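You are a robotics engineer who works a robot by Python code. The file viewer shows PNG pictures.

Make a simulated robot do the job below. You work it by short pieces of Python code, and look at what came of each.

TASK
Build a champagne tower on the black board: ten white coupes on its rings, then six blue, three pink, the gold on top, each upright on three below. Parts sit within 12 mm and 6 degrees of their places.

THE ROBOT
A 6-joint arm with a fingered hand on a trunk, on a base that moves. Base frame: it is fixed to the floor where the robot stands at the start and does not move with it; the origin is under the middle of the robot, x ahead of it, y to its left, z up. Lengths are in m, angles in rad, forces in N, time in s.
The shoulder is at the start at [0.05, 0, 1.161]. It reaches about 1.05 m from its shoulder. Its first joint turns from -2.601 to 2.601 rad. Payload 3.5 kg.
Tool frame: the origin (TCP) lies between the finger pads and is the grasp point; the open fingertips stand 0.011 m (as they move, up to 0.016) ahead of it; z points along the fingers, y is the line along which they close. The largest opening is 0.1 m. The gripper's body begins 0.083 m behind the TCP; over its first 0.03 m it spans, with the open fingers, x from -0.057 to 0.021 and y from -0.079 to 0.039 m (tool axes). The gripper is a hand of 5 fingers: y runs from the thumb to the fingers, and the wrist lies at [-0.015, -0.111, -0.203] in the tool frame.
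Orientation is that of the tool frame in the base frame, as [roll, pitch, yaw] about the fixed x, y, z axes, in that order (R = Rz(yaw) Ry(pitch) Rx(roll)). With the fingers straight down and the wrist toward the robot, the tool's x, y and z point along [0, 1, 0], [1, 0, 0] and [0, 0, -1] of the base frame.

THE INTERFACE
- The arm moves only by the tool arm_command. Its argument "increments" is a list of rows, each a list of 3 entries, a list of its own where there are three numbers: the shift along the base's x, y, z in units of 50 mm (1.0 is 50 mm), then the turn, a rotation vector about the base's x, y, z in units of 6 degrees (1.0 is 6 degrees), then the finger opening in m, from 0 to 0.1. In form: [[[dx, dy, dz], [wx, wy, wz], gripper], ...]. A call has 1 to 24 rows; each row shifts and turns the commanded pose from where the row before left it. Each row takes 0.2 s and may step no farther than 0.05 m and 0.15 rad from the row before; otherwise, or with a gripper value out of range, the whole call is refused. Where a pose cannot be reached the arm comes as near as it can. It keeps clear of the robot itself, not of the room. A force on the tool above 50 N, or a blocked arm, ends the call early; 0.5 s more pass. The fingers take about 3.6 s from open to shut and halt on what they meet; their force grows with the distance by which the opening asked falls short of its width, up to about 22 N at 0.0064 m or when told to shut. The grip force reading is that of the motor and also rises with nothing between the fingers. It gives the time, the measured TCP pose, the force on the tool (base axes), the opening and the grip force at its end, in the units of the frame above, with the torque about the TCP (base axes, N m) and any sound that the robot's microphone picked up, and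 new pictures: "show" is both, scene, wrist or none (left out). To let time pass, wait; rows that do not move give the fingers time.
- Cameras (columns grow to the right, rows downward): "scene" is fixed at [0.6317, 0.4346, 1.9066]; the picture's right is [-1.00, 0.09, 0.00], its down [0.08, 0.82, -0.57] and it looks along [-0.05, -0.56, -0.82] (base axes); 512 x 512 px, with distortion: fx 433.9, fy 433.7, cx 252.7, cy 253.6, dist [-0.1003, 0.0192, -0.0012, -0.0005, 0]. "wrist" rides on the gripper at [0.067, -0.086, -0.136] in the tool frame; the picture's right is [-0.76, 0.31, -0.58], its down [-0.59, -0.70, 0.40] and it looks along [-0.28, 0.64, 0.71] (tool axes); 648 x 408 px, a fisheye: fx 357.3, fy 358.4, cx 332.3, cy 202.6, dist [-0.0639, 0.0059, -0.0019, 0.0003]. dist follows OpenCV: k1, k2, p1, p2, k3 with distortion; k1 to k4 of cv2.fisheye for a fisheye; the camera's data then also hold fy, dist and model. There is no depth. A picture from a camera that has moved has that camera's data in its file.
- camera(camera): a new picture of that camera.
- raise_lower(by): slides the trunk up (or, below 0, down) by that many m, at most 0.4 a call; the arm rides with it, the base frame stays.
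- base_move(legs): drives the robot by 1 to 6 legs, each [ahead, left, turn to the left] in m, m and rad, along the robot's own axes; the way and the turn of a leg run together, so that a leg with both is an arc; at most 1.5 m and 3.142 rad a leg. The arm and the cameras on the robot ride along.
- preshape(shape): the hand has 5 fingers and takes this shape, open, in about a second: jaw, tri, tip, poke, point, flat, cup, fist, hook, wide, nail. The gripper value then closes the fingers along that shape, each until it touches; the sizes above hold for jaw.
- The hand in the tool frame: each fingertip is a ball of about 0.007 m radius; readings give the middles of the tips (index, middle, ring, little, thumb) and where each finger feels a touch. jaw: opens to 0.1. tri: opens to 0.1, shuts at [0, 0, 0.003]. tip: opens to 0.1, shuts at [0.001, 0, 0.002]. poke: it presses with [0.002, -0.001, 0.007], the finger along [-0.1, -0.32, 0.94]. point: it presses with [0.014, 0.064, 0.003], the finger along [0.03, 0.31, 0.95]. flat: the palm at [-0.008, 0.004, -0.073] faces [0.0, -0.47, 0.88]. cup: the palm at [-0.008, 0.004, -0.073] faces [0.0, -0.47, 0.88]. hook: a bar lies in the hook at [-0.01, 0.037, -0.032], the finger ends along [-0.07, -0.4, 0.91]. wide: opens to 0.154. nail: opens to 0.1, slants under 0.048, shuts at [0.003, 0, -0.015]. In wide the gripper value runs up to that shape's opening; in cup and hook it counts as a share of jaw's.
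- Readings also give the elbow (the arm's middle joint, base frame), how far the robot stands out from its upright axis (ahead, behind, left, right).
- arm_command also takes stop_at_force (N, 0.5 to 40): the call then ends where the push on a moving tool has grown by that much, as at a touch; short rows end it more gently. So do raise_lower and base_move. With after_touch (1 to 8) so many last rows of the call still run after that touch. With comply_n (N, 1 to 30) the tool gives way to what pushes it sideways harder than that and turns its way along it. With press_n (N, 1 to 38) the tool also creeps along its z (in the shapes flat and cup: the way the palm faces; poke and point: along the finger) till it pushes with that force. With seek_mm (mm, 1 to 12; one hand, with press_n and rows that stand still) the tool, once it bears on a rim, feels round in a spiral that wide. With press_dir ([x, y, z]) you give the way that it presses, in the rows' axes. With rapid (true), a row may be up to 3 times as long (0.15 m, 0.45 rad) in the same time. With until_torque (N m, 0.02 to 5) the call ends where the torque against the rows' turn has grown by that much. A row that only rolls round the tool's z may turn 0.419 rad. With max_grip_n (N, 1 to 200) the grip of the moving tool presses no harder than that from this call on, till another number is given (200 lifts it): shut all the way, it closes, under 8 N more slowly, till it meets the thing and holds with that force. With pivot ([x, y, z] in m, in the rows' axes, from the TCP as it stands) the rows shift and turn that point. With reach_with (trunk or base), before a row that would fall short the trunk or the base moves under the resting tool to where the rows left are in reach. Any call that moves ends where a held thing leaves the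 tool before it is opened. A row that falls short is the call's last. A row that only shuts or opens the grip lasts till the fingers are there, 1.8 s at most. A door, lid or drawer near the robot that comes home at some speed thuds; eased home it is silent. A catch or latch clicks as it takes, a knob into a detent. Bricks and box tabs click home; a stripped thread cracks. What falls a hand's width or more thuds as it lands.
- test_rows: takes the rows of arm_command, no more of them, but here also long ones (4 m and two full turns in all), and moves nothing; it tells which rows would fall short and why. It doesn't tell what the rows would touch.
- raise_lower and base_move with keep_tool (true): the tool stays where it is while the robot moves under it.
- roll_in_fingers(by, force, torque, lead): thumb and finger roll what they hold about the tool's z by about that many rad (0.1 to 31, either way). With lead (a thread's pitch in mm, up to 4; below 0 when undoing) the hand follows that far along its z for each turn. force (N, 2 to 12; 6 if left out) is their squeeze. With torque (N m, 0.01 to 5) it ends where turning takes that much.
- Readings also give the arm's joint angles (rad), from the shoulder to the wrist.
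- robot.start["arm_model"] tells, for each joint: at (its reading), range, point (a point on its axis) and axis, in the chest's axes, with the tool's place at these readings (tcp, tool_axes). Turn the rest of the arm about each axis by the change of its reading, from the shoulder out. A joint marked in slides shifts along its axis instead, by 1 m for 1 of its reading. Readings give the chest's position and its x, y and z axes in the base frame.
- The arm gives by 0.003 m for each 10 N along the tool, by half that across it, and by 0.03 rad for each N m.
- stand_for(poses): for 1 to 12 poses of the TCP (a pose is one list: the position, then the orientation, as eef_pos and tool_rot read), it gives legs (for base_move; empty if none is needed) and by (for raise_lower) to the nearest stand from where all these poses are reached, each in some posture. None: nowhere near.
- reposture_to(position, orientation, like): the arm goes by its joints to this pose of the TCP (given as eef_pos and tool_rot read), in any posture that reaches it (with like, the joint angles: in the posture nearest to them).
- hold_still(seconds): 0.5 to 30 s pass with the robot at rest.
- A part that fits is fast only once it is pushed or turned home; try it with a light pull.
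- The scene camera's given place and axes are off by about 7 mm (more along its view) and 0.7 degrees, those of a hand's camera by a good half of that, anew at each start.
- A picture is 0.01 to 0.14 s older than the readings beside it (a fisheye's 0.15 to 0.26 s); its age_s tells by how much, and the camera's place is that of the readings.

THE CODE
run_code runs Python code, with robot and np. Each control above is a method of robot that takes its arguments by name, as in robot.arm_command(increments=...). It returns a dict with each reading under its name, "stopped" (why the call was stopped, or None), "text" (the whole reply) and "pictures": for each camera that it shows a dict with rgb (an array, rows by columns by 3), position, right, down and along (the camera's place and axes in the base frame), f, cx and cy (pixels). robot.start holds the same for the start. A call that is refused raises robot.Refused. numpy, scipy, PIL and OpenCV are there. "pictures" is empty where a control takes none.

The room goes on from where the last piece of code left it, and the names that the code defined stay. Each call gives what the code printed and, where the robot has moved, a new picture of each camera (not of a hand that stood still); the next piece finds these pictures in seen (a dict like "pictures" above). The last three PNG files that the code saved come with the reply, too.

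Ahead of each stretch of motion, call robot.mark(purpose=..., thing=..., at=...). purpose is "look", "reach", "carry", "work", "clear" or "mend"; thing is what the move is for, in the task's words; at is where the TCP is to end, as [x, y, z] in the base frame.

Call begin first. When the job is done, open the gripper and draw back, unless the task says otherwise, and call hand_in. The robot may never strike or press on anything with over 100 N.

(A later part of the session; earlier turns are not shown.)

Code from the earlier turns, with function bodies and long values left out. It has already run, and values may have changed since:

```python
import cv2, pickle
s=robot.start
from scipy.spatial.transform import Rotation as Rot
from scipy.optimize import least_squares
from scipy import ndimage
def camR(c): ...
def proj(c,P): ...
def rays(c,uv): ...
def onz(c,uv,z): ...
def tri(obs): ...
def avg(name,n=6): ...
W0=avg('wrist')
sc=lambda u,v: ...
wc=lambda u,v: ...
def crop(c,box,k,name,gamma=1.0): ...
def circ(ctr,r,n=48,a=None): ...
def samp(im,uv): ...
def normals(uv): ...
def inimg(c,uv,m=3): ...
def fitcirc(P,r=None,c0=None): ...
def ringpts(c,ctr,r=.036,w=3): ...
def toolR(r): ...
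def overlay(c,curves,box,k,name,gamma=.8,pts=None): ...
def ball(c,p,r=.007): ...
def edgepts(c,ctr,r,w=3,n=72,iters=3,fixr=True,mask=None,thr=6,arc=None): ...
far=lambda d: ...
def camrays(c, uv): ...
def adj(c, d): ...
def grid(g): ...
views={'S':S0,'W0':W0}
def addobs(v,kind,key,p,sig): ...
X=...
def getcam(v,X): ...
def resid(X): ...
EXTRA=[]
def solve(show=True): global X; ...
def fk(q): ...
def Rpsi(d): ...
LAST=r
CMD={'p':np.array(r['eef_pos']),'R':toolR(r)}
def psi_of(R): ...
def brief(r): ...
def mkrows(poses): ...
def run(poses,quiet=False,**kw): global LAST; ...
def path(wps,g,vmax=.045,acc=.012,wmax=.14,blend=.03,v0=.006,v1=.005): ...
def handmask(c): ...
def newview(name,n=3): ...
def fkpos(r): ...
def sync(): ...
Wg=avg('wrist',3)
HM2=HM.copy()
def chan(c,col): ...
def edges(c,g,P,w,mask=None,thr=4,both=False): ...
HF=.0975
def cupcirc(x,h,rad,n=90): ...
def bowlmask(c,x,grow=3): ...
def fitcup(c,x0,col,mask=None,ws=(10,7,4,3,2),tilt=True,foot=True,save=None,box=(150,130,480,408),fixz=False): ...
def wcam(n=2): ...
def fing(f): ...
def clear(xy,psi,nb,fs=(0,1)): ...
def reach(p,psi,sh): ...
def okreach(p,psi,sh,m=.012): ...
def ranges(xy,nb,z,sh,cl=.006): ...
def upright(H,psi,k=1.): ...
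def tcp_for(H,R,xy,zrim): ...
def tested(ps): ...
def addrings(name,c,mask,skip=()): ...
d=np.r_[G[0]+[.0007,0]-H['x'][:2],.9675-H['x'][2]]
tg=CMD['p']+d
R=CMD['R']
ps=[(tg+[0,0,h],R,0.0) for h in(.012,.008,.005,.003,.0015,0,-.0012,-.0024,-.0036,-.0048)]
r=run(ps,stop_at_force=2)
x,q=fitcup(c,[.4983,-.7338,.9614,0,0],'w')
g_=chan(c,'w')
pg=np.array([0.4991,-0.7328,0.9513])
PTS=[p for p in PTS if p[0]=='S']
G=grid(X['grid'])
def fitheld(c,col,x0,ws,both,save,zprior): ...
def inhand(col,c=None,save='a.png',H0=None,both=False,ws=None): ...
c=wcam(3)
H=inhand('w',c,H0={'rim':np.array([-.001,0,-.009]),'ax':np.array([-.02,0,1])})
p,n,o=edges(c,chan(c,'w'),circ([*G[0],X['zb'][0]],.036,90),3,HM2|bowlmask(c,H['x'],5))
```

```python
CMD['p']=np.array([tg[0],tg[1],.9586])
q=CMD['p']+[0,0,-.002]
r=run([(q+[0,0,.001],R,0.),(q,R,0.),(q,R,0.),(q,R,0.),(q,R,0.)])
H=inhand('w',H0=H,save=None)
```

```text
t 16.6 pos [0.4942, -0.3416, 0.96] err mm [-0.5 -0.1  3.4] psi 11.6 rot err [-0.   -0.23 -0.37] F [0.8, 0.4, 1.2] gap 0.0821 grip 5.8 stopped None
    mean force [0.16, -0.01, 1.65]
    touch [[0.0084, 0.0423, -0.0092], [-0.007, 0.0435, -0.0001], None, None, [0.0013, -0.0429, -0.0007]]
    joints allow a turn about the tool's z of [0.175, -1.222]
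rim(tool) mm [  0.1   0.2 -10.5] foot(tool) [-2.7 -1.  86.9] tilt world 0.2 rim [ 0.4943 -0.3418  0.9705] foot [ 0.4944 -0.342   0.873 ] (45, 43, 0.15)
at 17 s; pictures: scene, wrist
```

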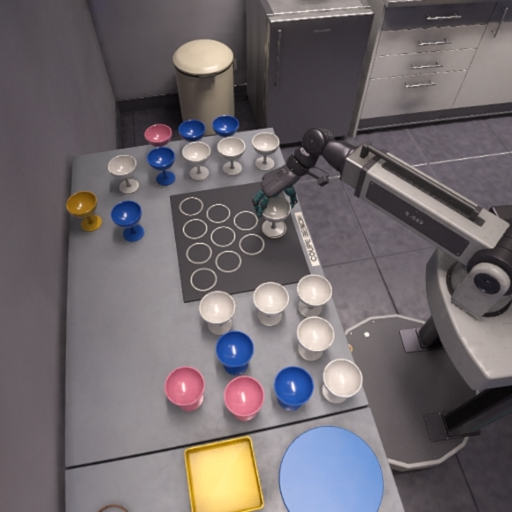

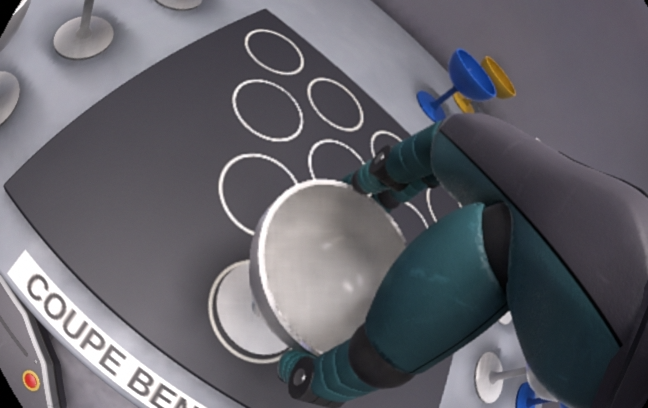

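```python
Wp=wcam(3)
for i in(2,5,8,9):
    p,x,e=ringpts(Wp,[*G[i],X['zb'][0]],.0348,w=6);p=p[samp((HM2|bowlmask(Wp,H['x'],8)).astype(float),p)<.01]
    p2,x,e=ringpts(c,[*G[i],X['zb'][0]],.0348,w=6);p2=p2[samp((HM2|bowlmask(c,H['x'],8)).astype(float),p2)<.01]
    print(i,1e3*(fitcirc(onz(c,p2,X['zb'][0]))[0][:2]-G[i]),1e3*(fitcirc(onz(Wp,p,X['zb'][0]))[0][:2]-G[i]))
CMD['p']=CMD['p']+[0,0,.0015]
ERR=[]
_run=run
def run(poses,**kw):
    r=_run(poses,**kw)
    if not r['stopped']: ERR.append(np.array(r['eef_pos'])-CMD['p'])
    return r
NAME={'w':'white coupe','b':'blue coupe','p':'pink coupe','g':'gold coupe'}
SRC={k[2:]:X[k].copy() for k in X if k.startswith('c_') and k not in('c_wA','c_wAg')}
ZT=.960
def release(col,gap=.1,up=.04):
    p,R=CMD['p'].copy(),CMD['R'];robot.mark(purpose='clear',thing=NAME[col],at=(p+[0,0,up]).tolist())
    return run([(p,R,gap),(p,R,gap)]+path([(p+[0,0,up],R)],gap,vmax=.02,acc=.005,v0=.003,v1=.012))
r=release('w');print(r['fingertips'])
c=wcam();x,q=fitcup(c,[*G[0],.968,0,0],'w',ws=(6,4,3,2),tilt=False,foot=False,save='a.png');print('placed',x,q)
robot.mark(purpose='reach',thing='white coupe',at=[*SRC['wB'],ZT-.008])
r=run(tested(path([(CMD['p']+[0,-.02,.025],CMD['R']),([*SRC['wB'],ZT+.06],Rpsi(-75)),([*SRC['wB'],ZT+.035],Rpsi(-75))],.1)))
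c=wcam();x,q=fitcup(c,[*SRC['wB'],ZT,0,0],'w',ws=(7,4,3,2),tilt=False,save='b.png');print('wB',x,q,SRC['wB'])
```

```text
2 [-1.228   0.4267] [ 1.049  -1.0316]
5 [-1.2951  0.8728] [ 1.2674 -0.4728]
8 [-1.1721  0.9931] [ 1.9206 -0.4522]
9 [-1.0589  1.2682] [1.8627 0.158 ]
t 19.9 pos [0.494, -0.3398, 0.9984] err mm [-0.7  1.7  0.3] psi 11.7 rot err [ 0.13 -0.03 -0.25] F [-0.1, 1.0, -0.3] gap 0.0998 grip 0.0 stopped None
    joints allow a turn about the tool's z of [0.349, -1.222]
[[0.0098, 0.0552, -0.0003], [-0.0084, 0.0573, 0.0043], [-0.024, -0.0163, -0.0407], [-0.0328, -0.0161, -0.0492], [0.0006, -0.0582, 0.0036]]
placed [ 0.4934 -0.3394  0.9708  0.      0.    ] (58, 0, 0.15)
t 23.7 pos [0.4908, -0.6221, 0.9933] err mm [ 1.8 -0.7 -1.7] psi -75.1 rot err [ 0.21  0.23 -0.1 ] F [0.5, 0.1, 0.6] gap 0.0998 grip 0.1 stopped None
    joints allow a turn about the tool's z of [1.745, -2.094]
wB [ 0.4899 -0.6225  0.9624  0.      0.    ] (58, 40, 0.33) [ 0.489  -0.6214]
at 24 s; pictures: scene, wrist, a.png, b.png
```

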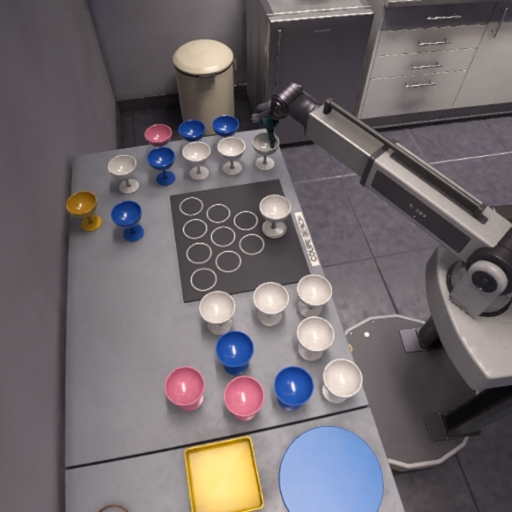

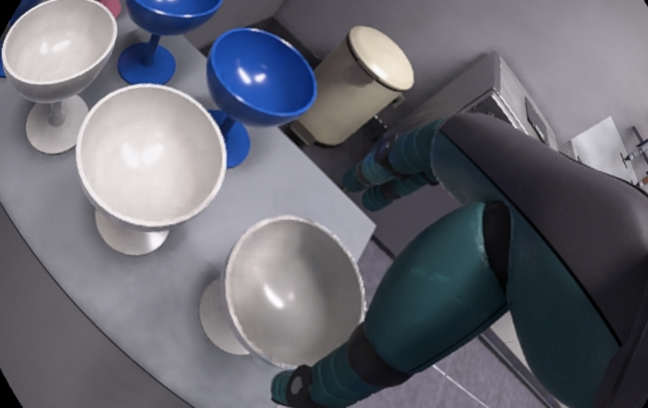

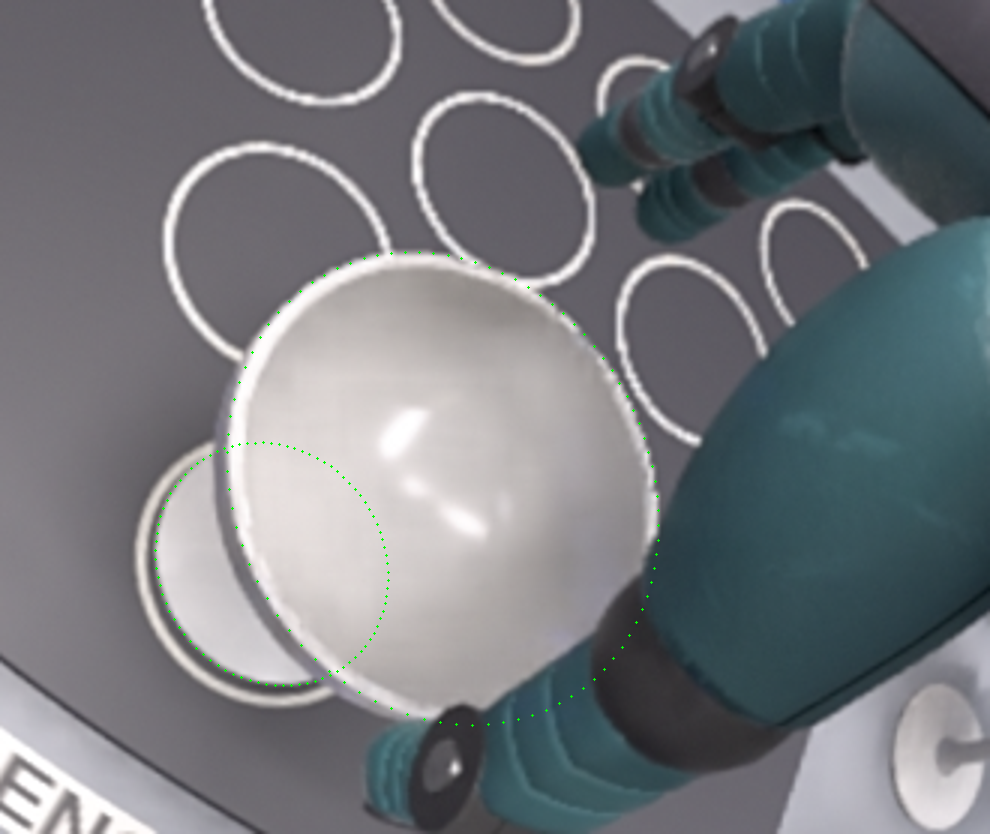

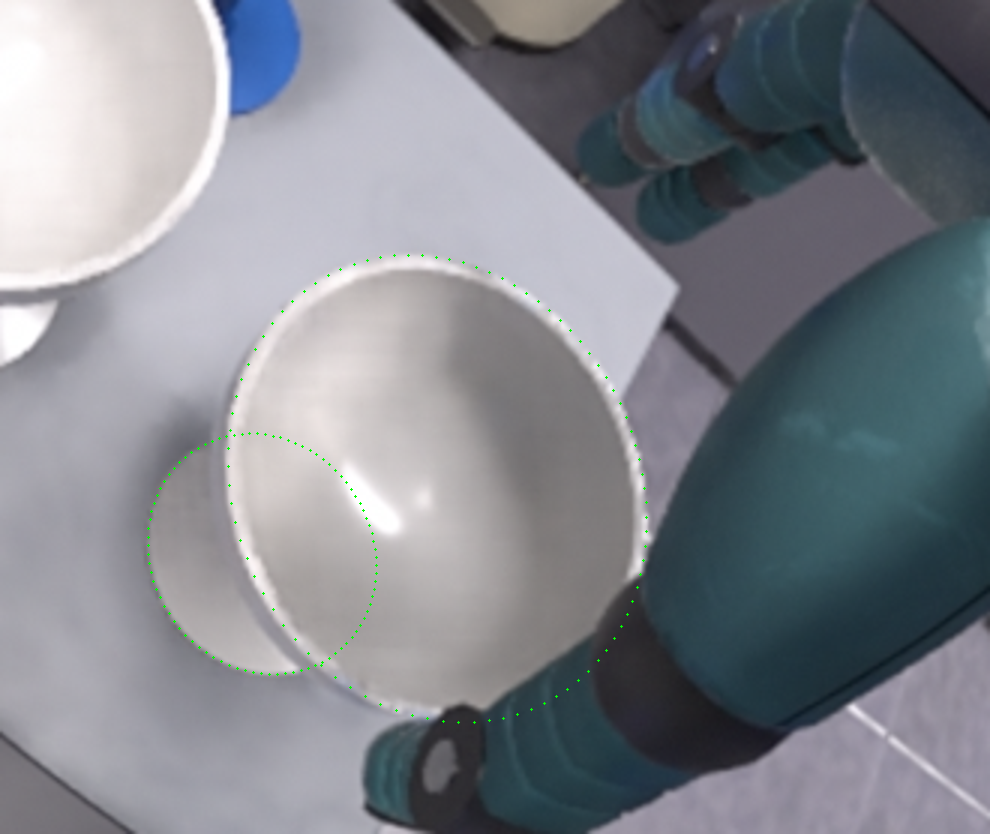

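```python
_c=W0;_R=toolR(s);MOUNT=(_R.T@(_c['position']-np.array(s['eef_pos'])),_R.T@camR(_c))
def pose():
    p=CMD['p']+.35*(np.array(LAST['eef_pos'])-CMD['p']);v=Rot.from_matrix(toolR(LAST)@CMD['R'].T).as_rotvec()
    if np.linalg.norm(np.array(LAST['eef_pos'])-CMD['p'])>.005: p=np.array(LAST['eef_pos'])
    return p,Rot.from_rotvec(.6*v).as_matrix()@CMD['R']
def wcam(n=2):
    c=avg('wrist',n);p,R=pose();c['position']=p+R@MOUNT[0];c['right'],c['down'],c['along']=(R@MOUNT[1]).T;return adj(c,X['dW'])
RR={'w':.0441,'b':.0434,'p':.0436,'g':.0436}
def fitrim(c,xyz,col,mask=None,ws=(8,5,3,2),minpts=15):
    x=np.array(xyz,float);g=chan(c,col);mask=HM2 if mask is None else mask
    for w in ws:
        p,n,o=edges(c,g,circ(x,RR[col],90),w,mask)
        if o.sum()<minpts:return None,None
        q=least_squares(lambda u:((proj(c,circ([*u,x[2]],RR[col],90))-p)*n).sum(1)[o],x[:2],loss='cauchy',f_scale=max(.7,w/4),x_scale=.001);x[:2]=q.x
    return x,(int(o.sum()),round(float(np.median(abs(q.fun))),2),round(float(np.median(q.fun)),2))
def inhand(col,c=None,save='a.png',H0=None,both=False,ws=None):
    c=wcam() if c is None else c;p,R=pose()
    if H0 is None: rim,a=np.array([0,0,-.0085]),np.array([-.02,0,1.]);ws=ws or(10,7,5,3,2)
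    else: rim,a=H0['rim'],H0['ax'];ws=ws or(5,3,2,2)
    x=np.r_[p+R@rim,np.cross([0,0,-1],R@a)[:2]];g=chan(c,col);yc=np.array(LAST['fingertips'])[4,1]+.0497
    for w in ws:
        p1,n1,o1=edges(c,g,cupcirc(x,0,RR[col]),min(w,8),HM2);p2,n2,o2=edges(c,g,cupcirc(x,HF,.032),w,HM2|bowlmask(c,x,4),both=both)
        def f(y): return np.r_[((proj(c,cupcirc(y,0,RR[col]))-p1)*n1).sum(1)[o1],((proj(c,cupcirc(y,HF,.032))-p2)*n2).sum(1)[o2],[((y[:3]-p)@R[:,1]-yc)/.003]*60]
        q=least_squares(f,x,loss='cauchy',f_scale=max(.5,w/4),x_scale=[.001,.001,.001,.01,.01]);x=q.x
    if save: overlay(c,[cupcirc(x,0,RR[col]),cupcirc(x,HF,.032)],(60,60,480,408),2.2,save)
    ax=Rot.from_rotvec([x[3],x[4],0]).apply([0,0,-1]);q=(int(o1.sum()),int(o2.sum()),round(float(np.median(abs(q.fun))),2))
    H={'rim':R.T@(x[:3]-p),'ax':R.T@ax,'x':x,'q':q,'footw':x[:3]+ax*HF,'tilt':np.degrees(np.hypot(x[3],x[4])),'cam':c};H['foot']=H['rim']+H['ax']*HF
    print('  held: rim(tool) mm',np.round(H['rim']*1e3,1),'foot(tool)',np.round(H['foot']*1e3,1),'tilt %.1f'%H['tilt'],'rim',x[:3],'foot',H['footw'],q);return H
def brief(r):
    R=toolR(r);t=r.get('touch')
    print('t',r['time_s'],'pos',r['eef_pos'],'err',np.round(1e3*(np.array(r['eef_pos'])-CMD['p']),1),'psi %.0f'%psi_of(R),'F',r.get('mean force',r['ft_force']),'gap',r['finger_gap'],'grip',r['grip_force'],r['stopped'] or '',('touch '+str([None if a is None else [round(1e3*b,1) for b in a] for a in t])) if t else '')
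    known={'time_s','eef_pos','tool_rot','ft_force','ft_torque','finger_gap','grip_force','shape','fingertips','joint angles','elbow','trunk travel left (down, up)','robot x, y, heading','stands out','chest position','chest axes','text','pictures','stopped','touch','mean force',"joints allow a turn about the tool's z of"}
    for k in r:
        if k not in known: print('   !!',k,r[k])
# clearance between two upright coupes, given rim centres
PF=np.array([(0,.0436),(.005,.0428),(.01,.0416),(.015,.0395),(.02,.0373),(.025,.0345),(.03,.0306),(.038,.0234),(.045,.01),(.06,.005),(.075,.005),(.09,.008),(.095,.032),(.099,.032)])
def cupgap(a,b):
    D=np.hypot(*(np.array(a[:2])-b[:2]));return np.sqrt(np.maximum(0,D-PF[:,1][:,None]-PF[:,1][None])**2+((a[2]-PF[:,0])[:,None]-(b[2]-PF[:,0])[None])**2).min()
def ptgap(P,b):
    D=np.hypot(*(P[:,:2]-b[:2]).T);return np.sqrt(np.maximum(0,D[:,None]-PF[:,1][None])**2+(P[:,2][:,None]-(b[2]-PF[:,0])[None])**2).min(1)
PLACED={'r0':np.array([.4935,-.341,.969])}
def others(): return [np.array([*v,ZT]) for v in SRC.values()]+list(PLACED.values())
def grab(k,psi,xc=0.,depth=.008):
    col=k[0];c=wcam();x,q=fitrim(c,[*SRC[k],ZT],col);d=x[:2]-SRC[k];print(k,'seen at',x,'diff mm',np.round(d*1e3,1),q)
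    assert np.linalg.norm(d)<.008 and q[0]>30 and q[1]<1.3
    R=Rpsi(psi);tg=x-[0,0,depth]-R@[xc,.0003,0]+(CMD['p']-pose()[0])*[1,1,.5]
    robot.mark(purpose='reach',thing=NAME[col],at=tg.tolist())
    r=run(path([(tg+[0,0,.026],R),(tg,R)],.1,vmax=.014,acc=.005,blend=.006,v1=.003)+[(tg,R,.1),(tg,R,0.)]);del SRC[k]
    t=r.get('touch');assert t and t[0] and t[1] and t[4] and .078<r['finger_gap']<.087
    return r
r=grab('wB',-75,xc=.005)
H0=inhand('w',both=True,save=None,H0={'rim':np.array([.005,0,-.008]),'ax':np.array([0,0,1.])})
robot.mark(purpose='carry',thing='white coupe',at=[*G[2],.96])
r=run(path([(CMD['p']+[0,0,.03],CMD['R']),(CMD['p']+[.01,.09,.06],CMD['R'])],0.,vmax=.03,acc=.006,v0=.003,blend=.015))
H=inhand('w',H0=H0,ws=(10,7,5,3,2))
```

```text
wB seen at [ 0.488  -0.6216  0.96  ] diff mm [-1.  -0.2] (57, 0.36, -0.26)
t 26.7 pos [0.4828, -0.624, 0.9519] err [ 0.4 -1.7 -0.4] psi -75 F [0.01, -0.13, 0.06] gap 0.0845 grip 6.1  touch [[8.1, 42.4, -9.2], [-7.0, 39.0, 0.9], None, None, [0.4, -42.7, 0.4]]
  held: rim(tool) mm [ 7.  -0.3 -9.1] foot(tool) [ 7.4 -0.1 88.4] tilt 0.1 rim [ 0.4893 -0.6208  0.9612] foot [ 0.4894 -0.6207  0.8637] (47, 47, 0.39)
t 28.7 pos [0.4916, -0.5344, 1.0101] err [-0.8 -2.1 -2.2] psi -75 F [-0.6, -0.1, -0.7] gap 0.0814 grip 5.9  touch [[8.8, 43.0, -7.8], [-7.0, 39.5, 1.0], None, None, [0.9, -42.8, 0.5]]
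  held: rim(tool) mm [ 7.3 -0.7 -9.1] foot(tool) [ 4.1 -1.6 88.3] tilt 2.2 rim [ 0.4991 -0.5305  1.0206] foot [ 0.4954 -0.5303  0.9232] (49, 34, 0.56)
at 29 s; pictures: scene, wrist, a.png
```

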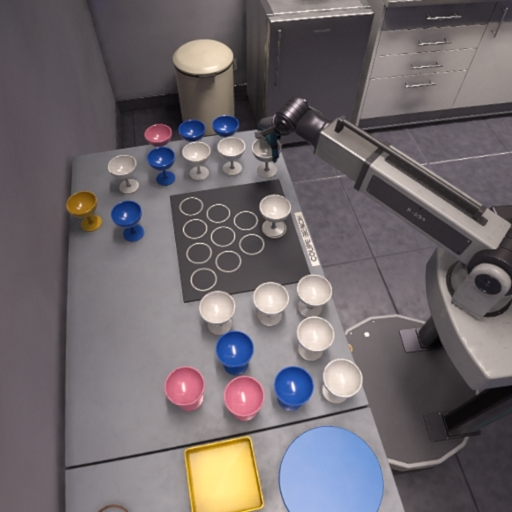

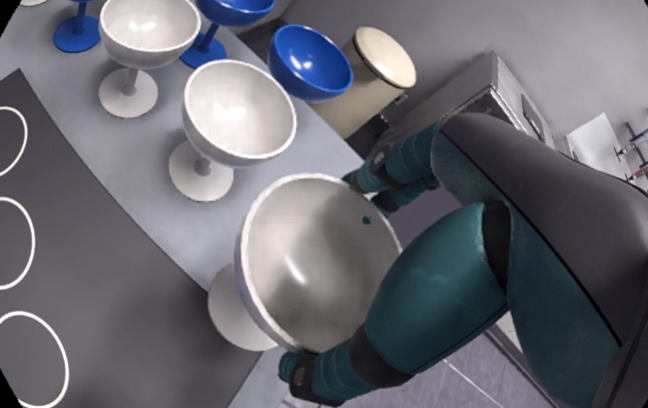

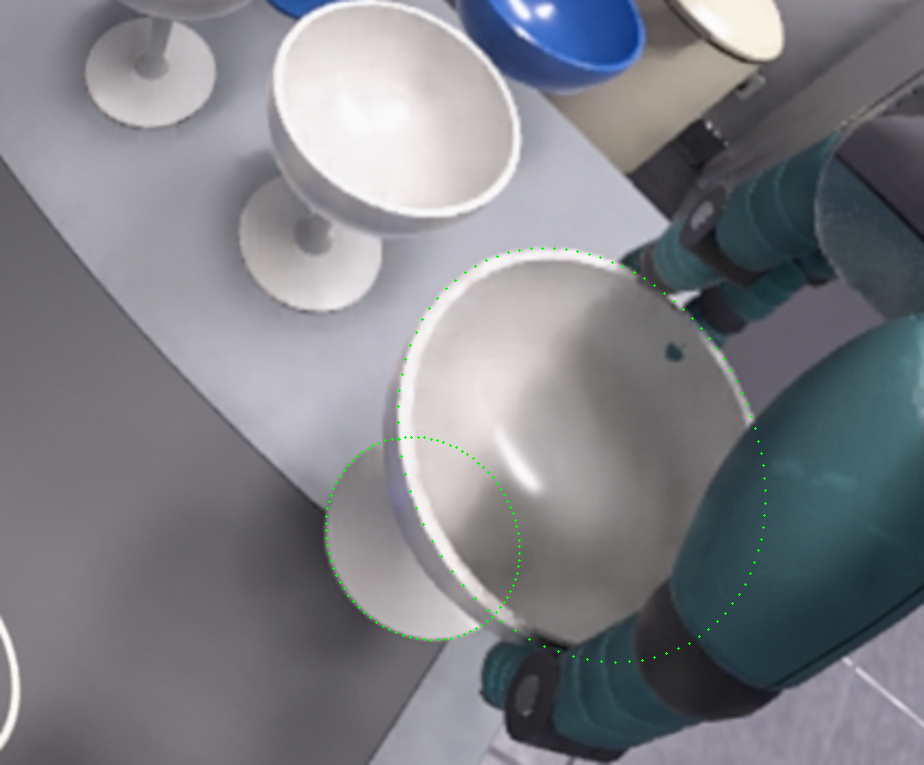

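```python
ZB=X['zb'][0];Z1=.9685
def cupmask(c,x,grow=4):
    x=np.r_[x[:3],0,0] if len(x)==3 else x
    if (x[:3]-c['position'])@c['along']<.02: return np.zeros(c['rgb'].shape[:2],np.uint8)
    m=bowlmask(c,x,0)
    for pf in([(.04,.007),(.095,.007)],[(.093,.032),(.099,.032)]):
        uv=np.concatenate([proj(c,cupcirc(x,h,rad,30)) for h,rad in pf]);cv2.fillConvexPoly(m,cv2.convexHull(np.round(np.clip(uv,-3000,3000)).astype(np.int32)),1)
    return cv2.dilate(m,np.ones((2*grow+1,)*2,np.uint8))
VIG=ndimage.binary_dilation(W0['rgb'].max(2)<9,iterations=8).astype(np.uint8)
def locate(c,near,held=None,skip=(),verbose=True):
    base=HM2|VIG
    if held is not None: base=base|cupmask(c,held,6)
    allc={**{k:np.array([*v,ZT]) for k,v in SRC.items()},**PLACED};ms={k:cupmask(c,v,3) for k,v in allc.items()}
    full=base.copy()
    for m in ms.values(): full|=m
    res=[]
    for i in range(10):
        if 'r%d'%i in PLACED or not .05<np.linalg.norm(G[i]-near[:2])<.2: continue
        x=np.array([*G[i],ZB]);g=chan(c,'w')
        for w in(7,3,2):
            p,n,o=edges(c,g,circ(x,.0365,90),w,full,thr=15)
            if o.sum()<40:break
            x[:2]=fitcirc(onz(c,p[o],ZB))[0][:2]
        if o.sum()>=40: res.append(('ring%d'%i,x[:2]-G[i],o.sum(),np.linalg.norm(G[i]-near[:2])))
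    for k,v in PLACED.items():
        if k in skip or np.linalg.norm(v[:2]-near[:2])>.17 or v[2]<near[2]-.14: continue
        m=base.copy()
        for k2,v2 in allc.items():
            if v2[2]>v[2]+.03: m|=ms[k2]
        x,q=fitrim(c,v,{'r':'w'}.get(k[0],k[0]),m,ws=(6,4,3,2),minpts=35)
        if x is not None and q[1]<.9: res.append((k,x[:2]-v[:2],q[0],np.linalg.norm(v[:2]-near[:2])))
    if verbose: print('  seen-model mm:',[(k,np.round(d*1e3,1).tolist(),int(n)) for k,d,n,_ in res])
    if not res: return np.zeros(2)
    D=np.array([a[1] for a in res]);w=np.array([a[2]/(a[3]+.03)**2 for a in res]);w*=np.linalg.norm(D-np.median(D,0),axis=1)<.003
    return (D*w[:,None]).sum(0)/w.sum() if w.sum()>0 else np.zeros(2)
def minclear(ps,H=None,skipends=(0,0)):
    O=others();out=[];prev=(CMD['p'],CMD['R'])
    for p,R,g in ps:
        m=1
        for f in(.33,.66,1):
            q=prev[0]+(p-prev[0])*f;F=fing(0 if H else 1);P=q+np.c_[F[:,:2],[0,.004,.004,-.012]]@R.T
            for b in O:
                if np.linalg.norm(q-b)>.25: continue
                m=min(m,(ptgap(P,b)-F[:,2]).min())
                if H: m=min(m,cupgap(q+R@H['rim'],b))
        out.append(min(99,int(round(m*1e3))));prev=(p,R)
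    return out
def away(xyz):
    v=np.zeros(2)
    for b in PLACED.values():
        d=np.array(xyz[:2])-b[:2]
        if abs(b[2]-xyz[2])<.03 and np.linalg.norm(d)<.11: v+=d/np.linalg.norm(d)
    return np.r_[v/(np.linalg.norm(v)+1e-9),0]
CT=X['grid'][:2].copy();TG={i:CT+(G[i]-CT)*1.006 for i in range(10)}
goal=np.array([*TG[2],Z1]);R=upright(H,-75);tg=goal-R@H['rim'];aw=away(goal)
robot.mark(purpose='carry',thing='white coupe',at=tg.tolist())
ps=path([([.605,-.39,1.012],R),(tg+aw*.035+[0,0,.04],R),(tg+aw*.007+[0,0,.014],R)],0.,vmax=.04,acc=.008,v1=.003)
cl=minclear(ps,H);print(cl);assert min(cl)>=9
r=run(tested(ps));H=inhand('w',H0=H);off=locate(H['cam'],goal,H['x']);print(off)
```

```text
[60, 61, 61, 51, 45, 45, 48, 39, 38, 38, 29, 18, 11]
t 31.7 pos [0.5653, -0.2857, 0.9728] err [ 1.4  0.4 -0.4] psi -75 F [-0.3, 0.0, -0.6] gap 0.0807 grip 6.0  touch [[8.2, 42.7, -8.4], [-6.1, 40.3, 0.7], None, None, [-0.4, -43.3, 0.2]]
  held: rim(tool) mm [ 7.3 -0.7 -9.2] foot(tool) [ 3.8 -1.8 88.3] tilt 0.3 rim [ 0.5709 -0.2834  0.9824] foot [ 0.5705 -0.2832  0.8849] (48, 46, 0.42)
  seen-model mm: [('ring3', [-1.0, -2.9], 79), ('ring4', [-1.1, -2.3], 69), ('ring5', [-0.9, -1.8], 90), ('ring7', [-0.6, -2.8], 90), ('ring8', [-0.7, -2.3], 90), ('ring9', [-0.7, -1.9], 60)]
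[-0.0009 -0.0022]
at 32 s; pictures: scene, wrist, a.png
```

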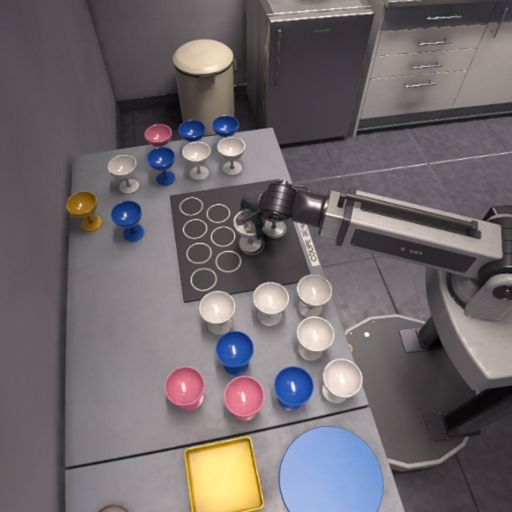

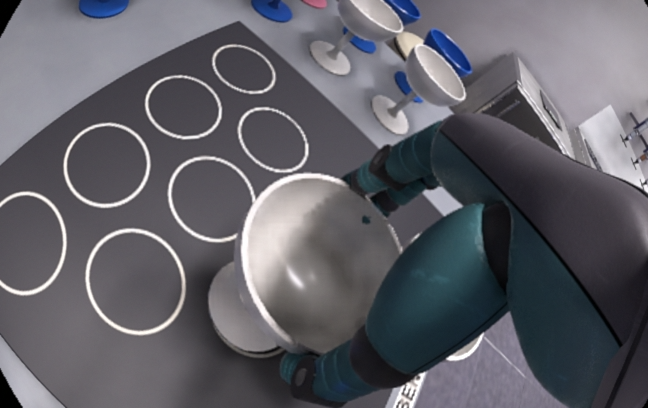

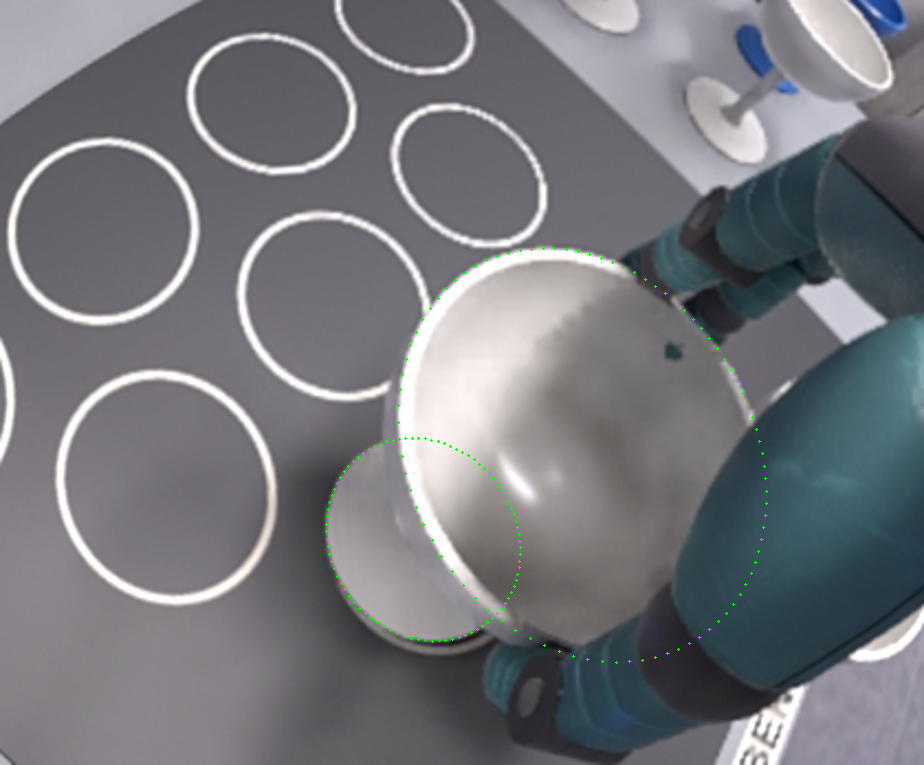

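```python
def setdown(H,goal,off,col,fix=True):
    p,Rp=pose();R=CMD['R'];R2=R
    if fix and H['tilt']>.7:
        v=np.cross(Rp@H['ax'],[0,0,-1]);R2=Rot.from_rotvec(v).as_matrix()@R
    Rt=R2@R.T@Rp
    tg=np.r_[goal[:2]+off,goal[2]]-Rt@(H['rim']+H['ax']*HF*.7)-[0,0,HF*.7]+(CMD['p']-p)*[1,1,.5];p0=CMD['p'].copy();h=p0[2]-tg[2]
    v=Rot.from_matrix(R2@R.T).as_rotvec();ps=[]
    for f,z in((.35,h*.75),(.7,h*.52),(.92,h*.36),(1,.003),(1,.0013),(1,0),(1,0),(1,0),(1,0)):
        ps.append((np.r_[p0[:2]+(tg-p0)[:2]*f,tg[2]+z],Rot.from_rotvec(v*f).as_matrix()@R,0.))
    robot.mark(purpose='carry',thing=NAME[col],at=tg.tolist())
    r=run(ps);n=0
    while r['mean force'][2]<.15 and n<4:
        n+=1;q=CMD['p']-[0,0,.0012];r=run([(q,R2,0.)]*4)
    print('  extra steps',n);return r['mean force'][2]>=.15
ok=setdown(H,goal,off,'w');H=inhand('w',H0=H,ws=(3,2,2));off=locate(H['cam'],goal,H['x']);print(ok,H['footw'][:2]-off-G[2])
```

```text
t 33.6 pos [0.5586, -0.2922, 0.96] err [1.4 0.7 0.8] psi -75 F [-0.14, -0.14, 0.76] gap 0.0816 grip 5.7  touch [[8.4, 43.2, -7.8], [-6.4, 40.0, 1.4], None, None, [0.6, -43.2, 0.8]]
  extra steps 0
  held: rim(tool) mm [ 7.5 -0.7 -9.3] foot(tool) [ 4.3 -1.5 88.1] tilt 0.0 rim [ 0.5644 -0.29    0.969 ] foot [ 0.5644 -0.29    0.8715] (48, 45, 0.4)
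  seen-model mm: [('ring3', [0.8, -2.5], 90), ('ring4', [0.7, -1.7], 78), ('ring5', [0.8, -1.2], 90), ('ring7', [1.4, -2.4], 90), ('ring8', [1.3, -1.7], 90), ('ring9', [1.2, -1.1], 48)]
True [-0.0019 -0.0004]
at 34 s; pictures: scene, wrist, a.png
```

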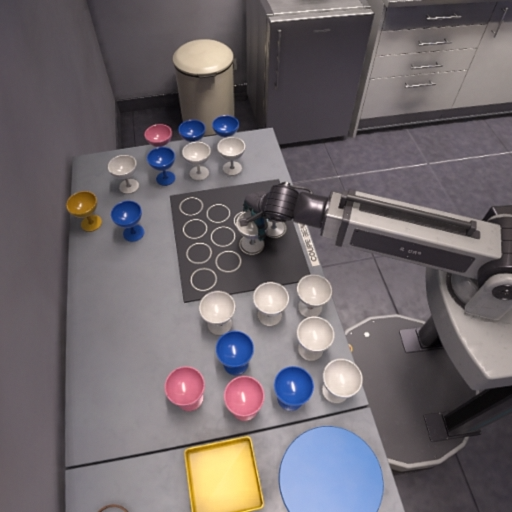

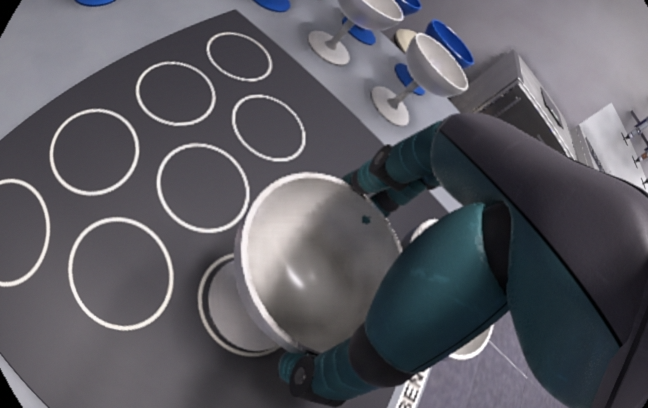

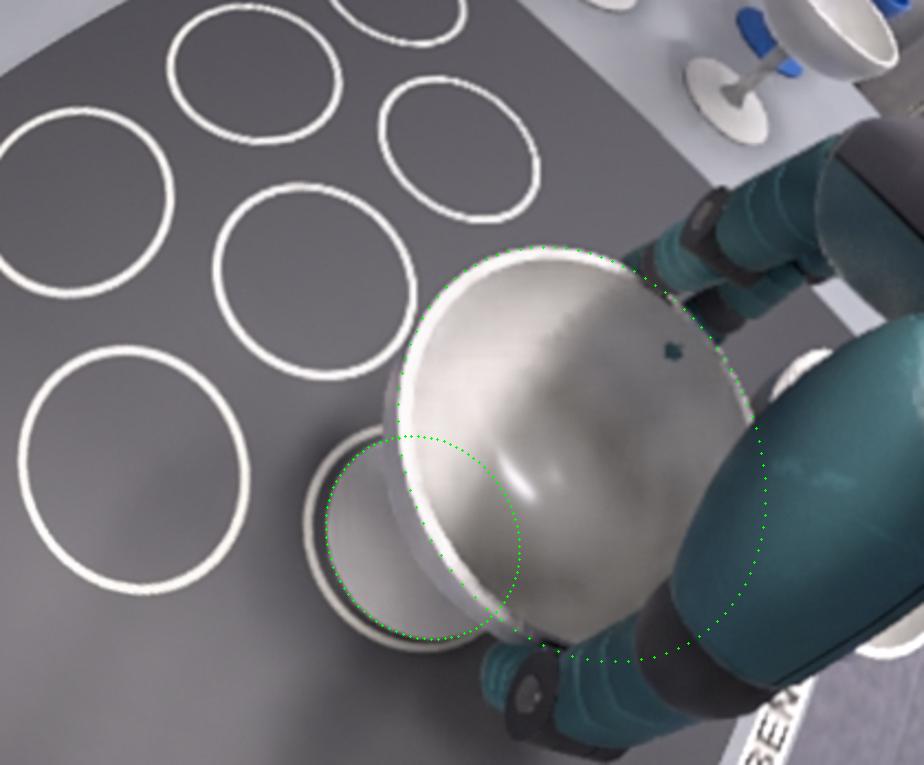

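```python
PLACED['r2']=np.r_[H['footw'][:2]-off,Z1]
def runlong(ps,**kw):
    for i in range(0,len(ps),24): r=run(tested(ps[i:i+24]),**kw)
    return r
def leave_to(col,k,psi,via=(),gap=.1,up=.045):
    p,R=CMD['p'].copy(),CMD['R'];R2=Rpsi(psi);h=np.array([*SRC[k],ZT+.032])
    ps=path([(p+[0,0,up],R)]+list(via)+[(h+[0,0,.02],R2),(h,R2)],lambda u:gap if u<.025 else .1,v0=.002,acc=.009,blend=.02)
    cl=minclear(ps);print('clear',cl);assert min(cl[3:])>=12
    tested(ps[:24])
    robot.mark(purpose='clear',thing=NAME[col],at=(p+[0,0,up]).tolist())
    r=run([(p,R,gap)]);assert r['finger_gap']>gap-.003
    robot.mark(purpose='reach',thing=NAME[k[0]],at=[*SRC[k],ZT-.008])
    return runlong(ps)
def nominal(xc=0.):
    a=np.array([-.028,-.01,1]);return {'rim':np.array([xc+.001,-.0005,-.009]),'ax':a/np.linalg.norm(a)}
def carry(col,H,goal,psi,via,lift=.03,side=.03,high=.04,last=.007,mincl=8):
    R=upright(H,psi);tg=goal-R@H['rim'];aw=away(goal);p,R0=CMD['p'].copy(),CMD['R']
    pts=[p+[0,0,lift]]+[np.array(v,float) for v in via]+[tg+aw*side+[0,0,high]];L=np.r_[0,np.cumsum(np.linalg.norm(np.diff(pts,axis=0),axis=1))];v=Rot.from_matrix(R@R0.T).as_rotvec()
    ps=path([(q,Rot.from_rotvec(v*l/L[-1]).as_matrix()@R0) for q,l in zip(pts,L)]+[(tg+aw*last+[0,0,.014],R)],0.,vmax=.042,acc=.008,v0=.002,v1=.003,blend=.022)
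    cl=minclear(ps,H);print('clear',cl);assert min(cl[:-2])>=12 and min(cl)>=mincl
    robot.mark(purpose='carry',thing=NAME[col],at=tg.tolist())
    runlong(ps);H=inhand(col,H0=H,ws=(9,6,4,3,2));off=locate(H['cam'],goal,H['x']);print('  off',off*1e3);return H,off
leave_to('w','wC',-22)
grab('wC',-22)
goal=np.array([*TG[1],Z1]);print([(p,round(clear(goal[:2],p,[v[:2] for v in PLACED.values()])*1e3,1)) for p in range(10,62,5)])
H,off=carry('w',nominal(),goal,34,[])
```

```text
clear [6, 5, 10, 21, 25, 26, 30, 45, 39, 39, 39, 32, 24]
t 35.3 pos [0.5588, -0.2921, 0.9596] err [1.6 0.8 0.4] psi -75 F [-0.11, -0.23, 0.32] gap 0.0998 grip 0.1  
t 39.0 pos [0.6004, -0.6093, 0.994] err [-0.2 -0.1  2. ] psi -22 F [0.0, -0.3, -0.5] gap 0.0998 grip 0.1  
wC seen at [ 0.5998 -0.6085  0.96  ] diff mm [-0.8  0.6] (63, 0.21, -0.14)
t 41.8 pos [0.6012, -0.6096, 0.9524] err [ 1.7 -1.3  0.8] psi -22 F [-0.21, -0.01, 0.29] gap 0.0827 grip 6.2  touch [[8.8, 40.5, -7.8], [-9.1, 43.2, 0.1], None, None, [1.4, -43.6, 1.6]]
[(10, np.float64(0.3)), (15, np.float64(5.4)), (20, np.float64(10.7)), (25, np.float64(16.0)), (30, np.float64(20.8)), (35, np.float64(19.9)), (40, np.float64(15.3)), (45, np.float64(10.5)), (50, np.float64(5.8)), (55, np.float64(1.3)), (60, np.float64(-3.0))]
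clear [16, 16, 18, 21, 22, 29, 48, 75, 68, 52, 41, 27, 16, 11]
t 45.1 pos [0.5798, -0.3833, 0.9744] err [-0.   0.3  0.9] psi 34 F [0.5, -0.4, 0.1] gap 0.081 grip 6.3  touch [[9.2, 40.8, -6.9], [-9.6, 41.5, 1.3], None, None, [0.5, -43.5, 0.3]]
  held: rim(tool) mm [ 0.1 -0.  -7.8] foot(tool) [-4.  -2.6 89.6] tilt 1.4 rim [ 0.5798 -0.3836  0.9816] foot [ 0.5791 -0.3859  0.8841] (43, 37, 0.24)
  seen-model mm: [('ring8', [-2.6, -0.2], 58), ('r0', [-1.0, -0.4], 58), ('r2', [-1.6, -1.3], 87)]
  off [-1.5108 -0.8898]
at 45 s; pictures: scene, wrist, a.png
```

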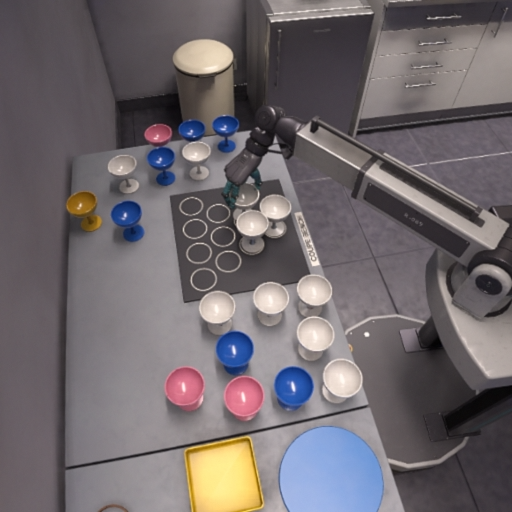

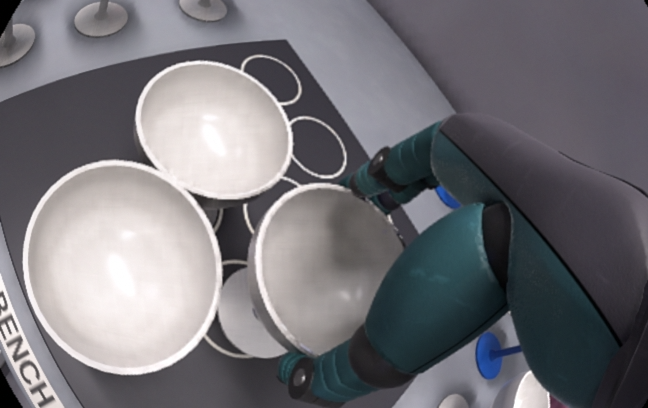

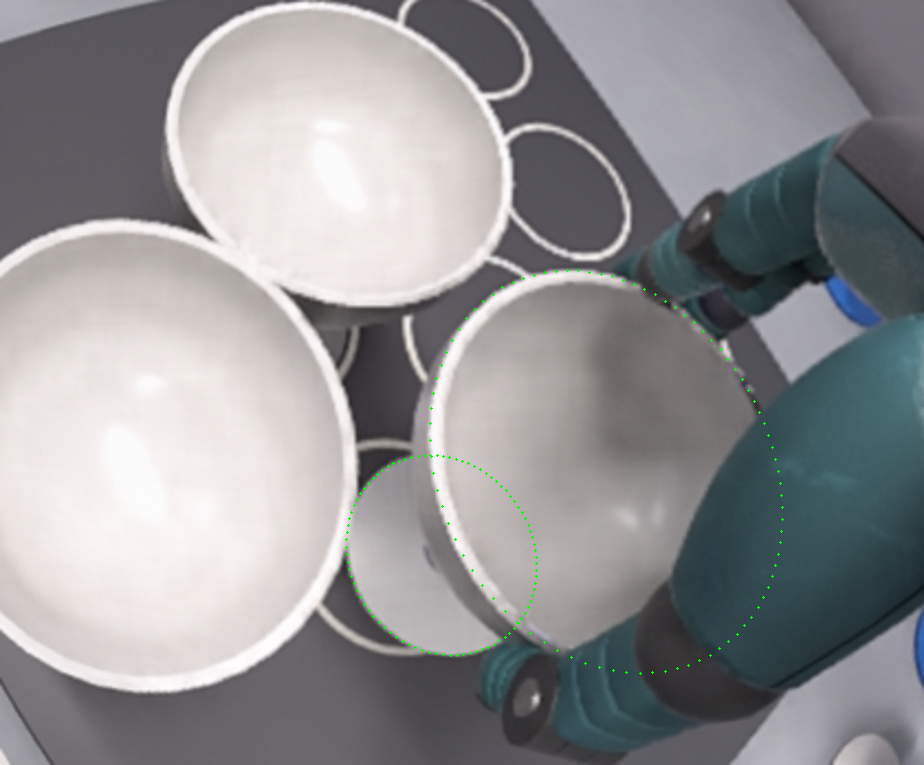

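```python
SEEN={}
_fitrim=fitrim
def update(c,goal,off,held,gain=.6):
    base=HM2|VIG
    if held is not None: base=base|cupmask(c,held,6)
    for k,v in PLACED.items():
        if np.linalg.norm(v[:2]-goal[:2])>.17 or v[2]<goal[2]-.14: continue
        m=base.copy()
        for k2,v2 in PLACED.items():
            if v2[2]>v[2]+.03: m|=cupmask(c,v2,3)
        x,q=fitrim(c,v+[*off,0],{'r':'w'}.get(k[0],k[0]),m,ws=(4,3,2),minpts=40)
        if x is not None and q[1]<.7: v[:2]+=gain*(x[:2]-off-v[:2])
def spaced(goal,dmin=.0903):
    g=np.array(goal,float)
    for it in range(30):
        for v in PLACED.values():
            d=g[:2]-v[:2];n=np.linalg.norm(d)
            if abs(v[2]-g[2])<.03 and n<dmin: g[:2]+=d/n*(dmin-n)*.5
    return g
def finish(key,col,H,goal,off,ideal,dmin=.0903):
    assert H['q'][0]>25 and H['q'][2]<.8 and H['tilt']<4
    update(H['cam'],goal,off,H['x']);g=spaced(goal,dmin);print('  goal shift mm',np.round((g-goal)*1e3,1))
    ok=setdown(H,g,off,col);H=inhand(col,H0=H,ws=(3,2,2));off=locate(H['cam'],goal,H['x'])
    xy=.5*(H['footw'][:2]+H['x'][:2])-off
    print(key,'down',ok,'off place mm',np.round((xy-ideal)*1e3,1),'neighbours',[(k,round(1e3*np.linalg.norm(v[:2]-xy),1)) for k,v in PLACED.items() if np.linalg.norm(v[:2]-xy)<.1 and v[2]>goal[2]-.12])
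    PLACED[key]=np.r_[xy,goal[2]];assert ok;return H
H=finish('r1','w',H,goal,off,G[1])
```

```text
goal shift mm [ 1.1 -0.6  0. ]
t 46.9 pos [0.574, -0.3789, 0.9615] err [-0.5  0.1  0.9] psi 34 F [-0.06, -0.23, -0.31] gap 0.0813 grip 5.9  touch [[7.9, 40.8, -6.8], [-9.2, 41.9, 1.4], None, None, [0.0, -43.9, 1.2]]
t 48.0 pos [0.5759, -0.3779, 0.9599] err [1.4 1.1 0.5] psi 34 F [0.12, -0.21, 0.9] gap 0.0813 grip 5.7  touch [[8.7, 40.5, -7.1], [-8.1, 42.1, 1.1], None, None, [-0.1, -44.4, -0.3]]
  extra steps 1
  held: rim(tool) mm [-0.8  1.  -6.1] foot(tool) [-4.7 -2.3 91.3] tilt 0.5 rim [ 0.5763 -0.379   0.9656] foot [ 0.5756 -0.3794  0.8681] (29, 18, 0.06)
  seen-model mm: [('ring8', [0.5, 0.2], 43), ('r0', [-1.0, -0.9], 70), ('r2', [0.0, -0.8], 79)]
r1 down True off place mm [ 1.1 -1. ] neighbours [('r0', np.float64(90.7)), ('r2', np.float64(90.7))]
at 48 s; pictures: scene, wrist, a.png
```

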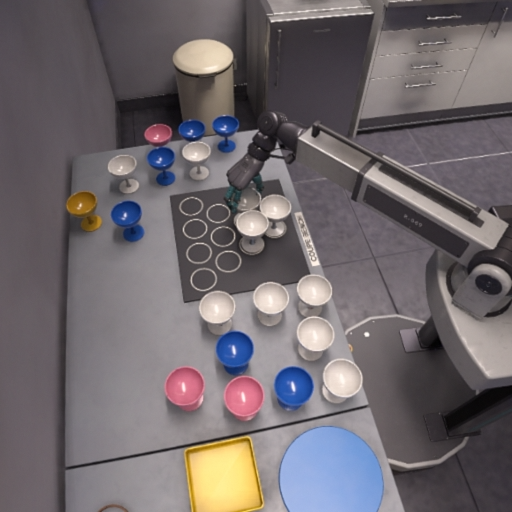

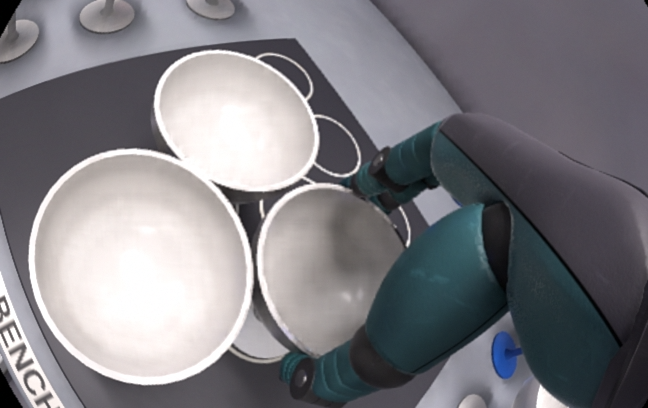

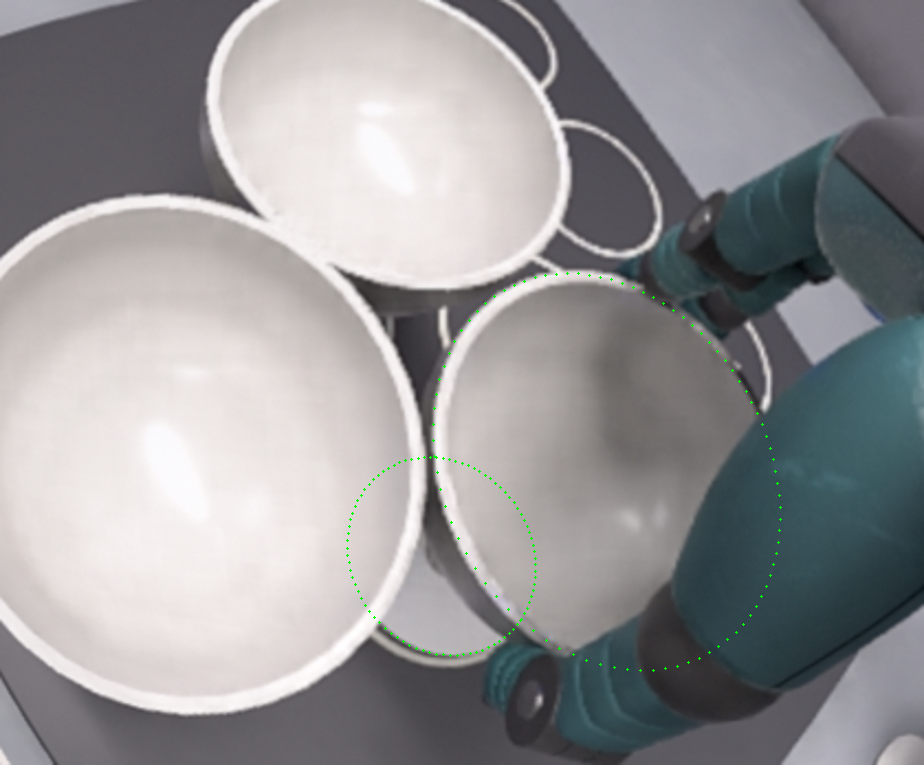

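```python
Z1=.968
for v in PLACED.values(): v[2]=Z1
def nominal(xc=0.):
    a=np.array([-.034,-.015,1]);return {'rim':np.array([xc+.001,-.0003,-.0085]),'ax':a/np.linalg.norm(a)}
leave_to('w','wD',-40)
grab('wD',-40)
goal=np.array([*TG[4],Z1])
H,off=carry('w',nominal(),goal,-76,[[.71,-.40,1.005]])
H=finish('r4','w',H,goal,off,G[4])
```

```text
clear [2, 4, 14, 25, 29, 33, 41, 52, 42, 38, 39, 39, 39, 32, 24]
t 49.7 pos [0.576, -0.3779, 0.9595] err [1.5 1.1 0.1] psi 34 F [0.13, -0.03, 0.07] gap 0.0998 grip 0.0  
t 53.0 pos [0.7121, -0.5986, 0.9918] err [ 0.1 -1.7 -0.2] psi -40 F [-0.4, 0.2, 0.7] gap 0.0998 grip 0.0  
wD seen at [ 0.7091 -0.594   0.96  ] diff mm [-2.9  3. ] (37, 0.5, 0.19)
t 56.0 pos [0.709, -0.5925, 0.9513] err [ 0.1  0.7 -0.7] psi -40 F [0.05, -0.01, -0.05] gap 0.0803 grip 5.7  touch [[8.0, 40.9, -7.8], [-9.3, 42.3, 1.8], None, None, [0.9, -43.1, 1.4]]
clear [25, 25, 30, 32, 36, 50, 65, 56, 44, 39, 29, 17, 11]
t 59.6 pos [0.656, -0.3241, 0.9744] err [ 1.9 -0.2  0.9] psi -76 F [-0.5, -0.2, 0.3] gap 0.0798 grip 6.6  touch [[6.9, 40.2, -8.6], [-8.4, 41.9, 1.7], None, None, [-0.8, -42.8, 0.5]]
  held: rim(tool) mm [-3.4  2.  -6. ] foot(tool) [-5.9 -1.7 91.4] tilt 1.7 rim [ 0.6518 -0.3267  0.9797] foot [ 0.6518 -0.3238  0.8823] (27, 40, 0.03)
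  seen-model mm: [('ring6', [0.2, -3.9], 90), ('ring7', [-0.0, -3.1], 90), ('ring8', [-0.2, -2.5], 90), ('ring9', [-0.4, -2.2], 50)]
  off [-0.0779 -2.9323]
  goal shift mm [0.5 0.4 0. ]
t 61.7 pos [0.6516, -0.3249, 0.9616] err [ 1.1 -0.8 -0.2] psi -76 F [-0.05, 0.06, -0.25] gap 0.0805 grip 6.2  touch [[6.6, 41.8, -8.1], [-8.0, 41.9, 1.3], None, None, [-0.9, -43.5, -0.2]]
t 62.6 pos [0.6502, -0.3245, 0.9608] err [-0.3 -0.4  0.2] psi -76 F [0.04, 0.24, -0.49] gap 0.08 grip 6.0  touch [[7.2, 41.3, -8.2], [-8.1, 41.9, 1.2], None, None, [-0.1, -43.9, 0.3]]
t 63.5 pos [0.6499, -0.3247, 0.9603] err [-0.6 -0.6  0.9] psi -76 F [0.32, -0.55, 1.69] gap 0.08 grip 6.0  touch [[7.2, 41.0, -8.2], [-8.4, 41.9, 0.9], None, None, [0.0, -43.5, 0.3]]
  extra steps 2
  held: rim(tool) mm [-3.   1.9 -7. ] foot(tool) [-4.7 -2.  90.4] tilt 0.4 rim [ 0.6476 -0.3266  0.9667] foot [ 0.6482 -0.3265  0.8692] (29, 47, 0.08)
  seen-model mm: [('ring6', [2.4, -2.5], 90), ('ring7', [2.1, -1.7], 90), ('ring8', [1.9, -1.2], 90), ('ring9', [1.8, -1.0], 41)]
r4 down True off place mm [-1.9 -0.7] neighbours [('r2', np.float64(90.1)), ('r1', np.float64(87.7))]
at 64 s; pictures: scene, wrist, a.png
```

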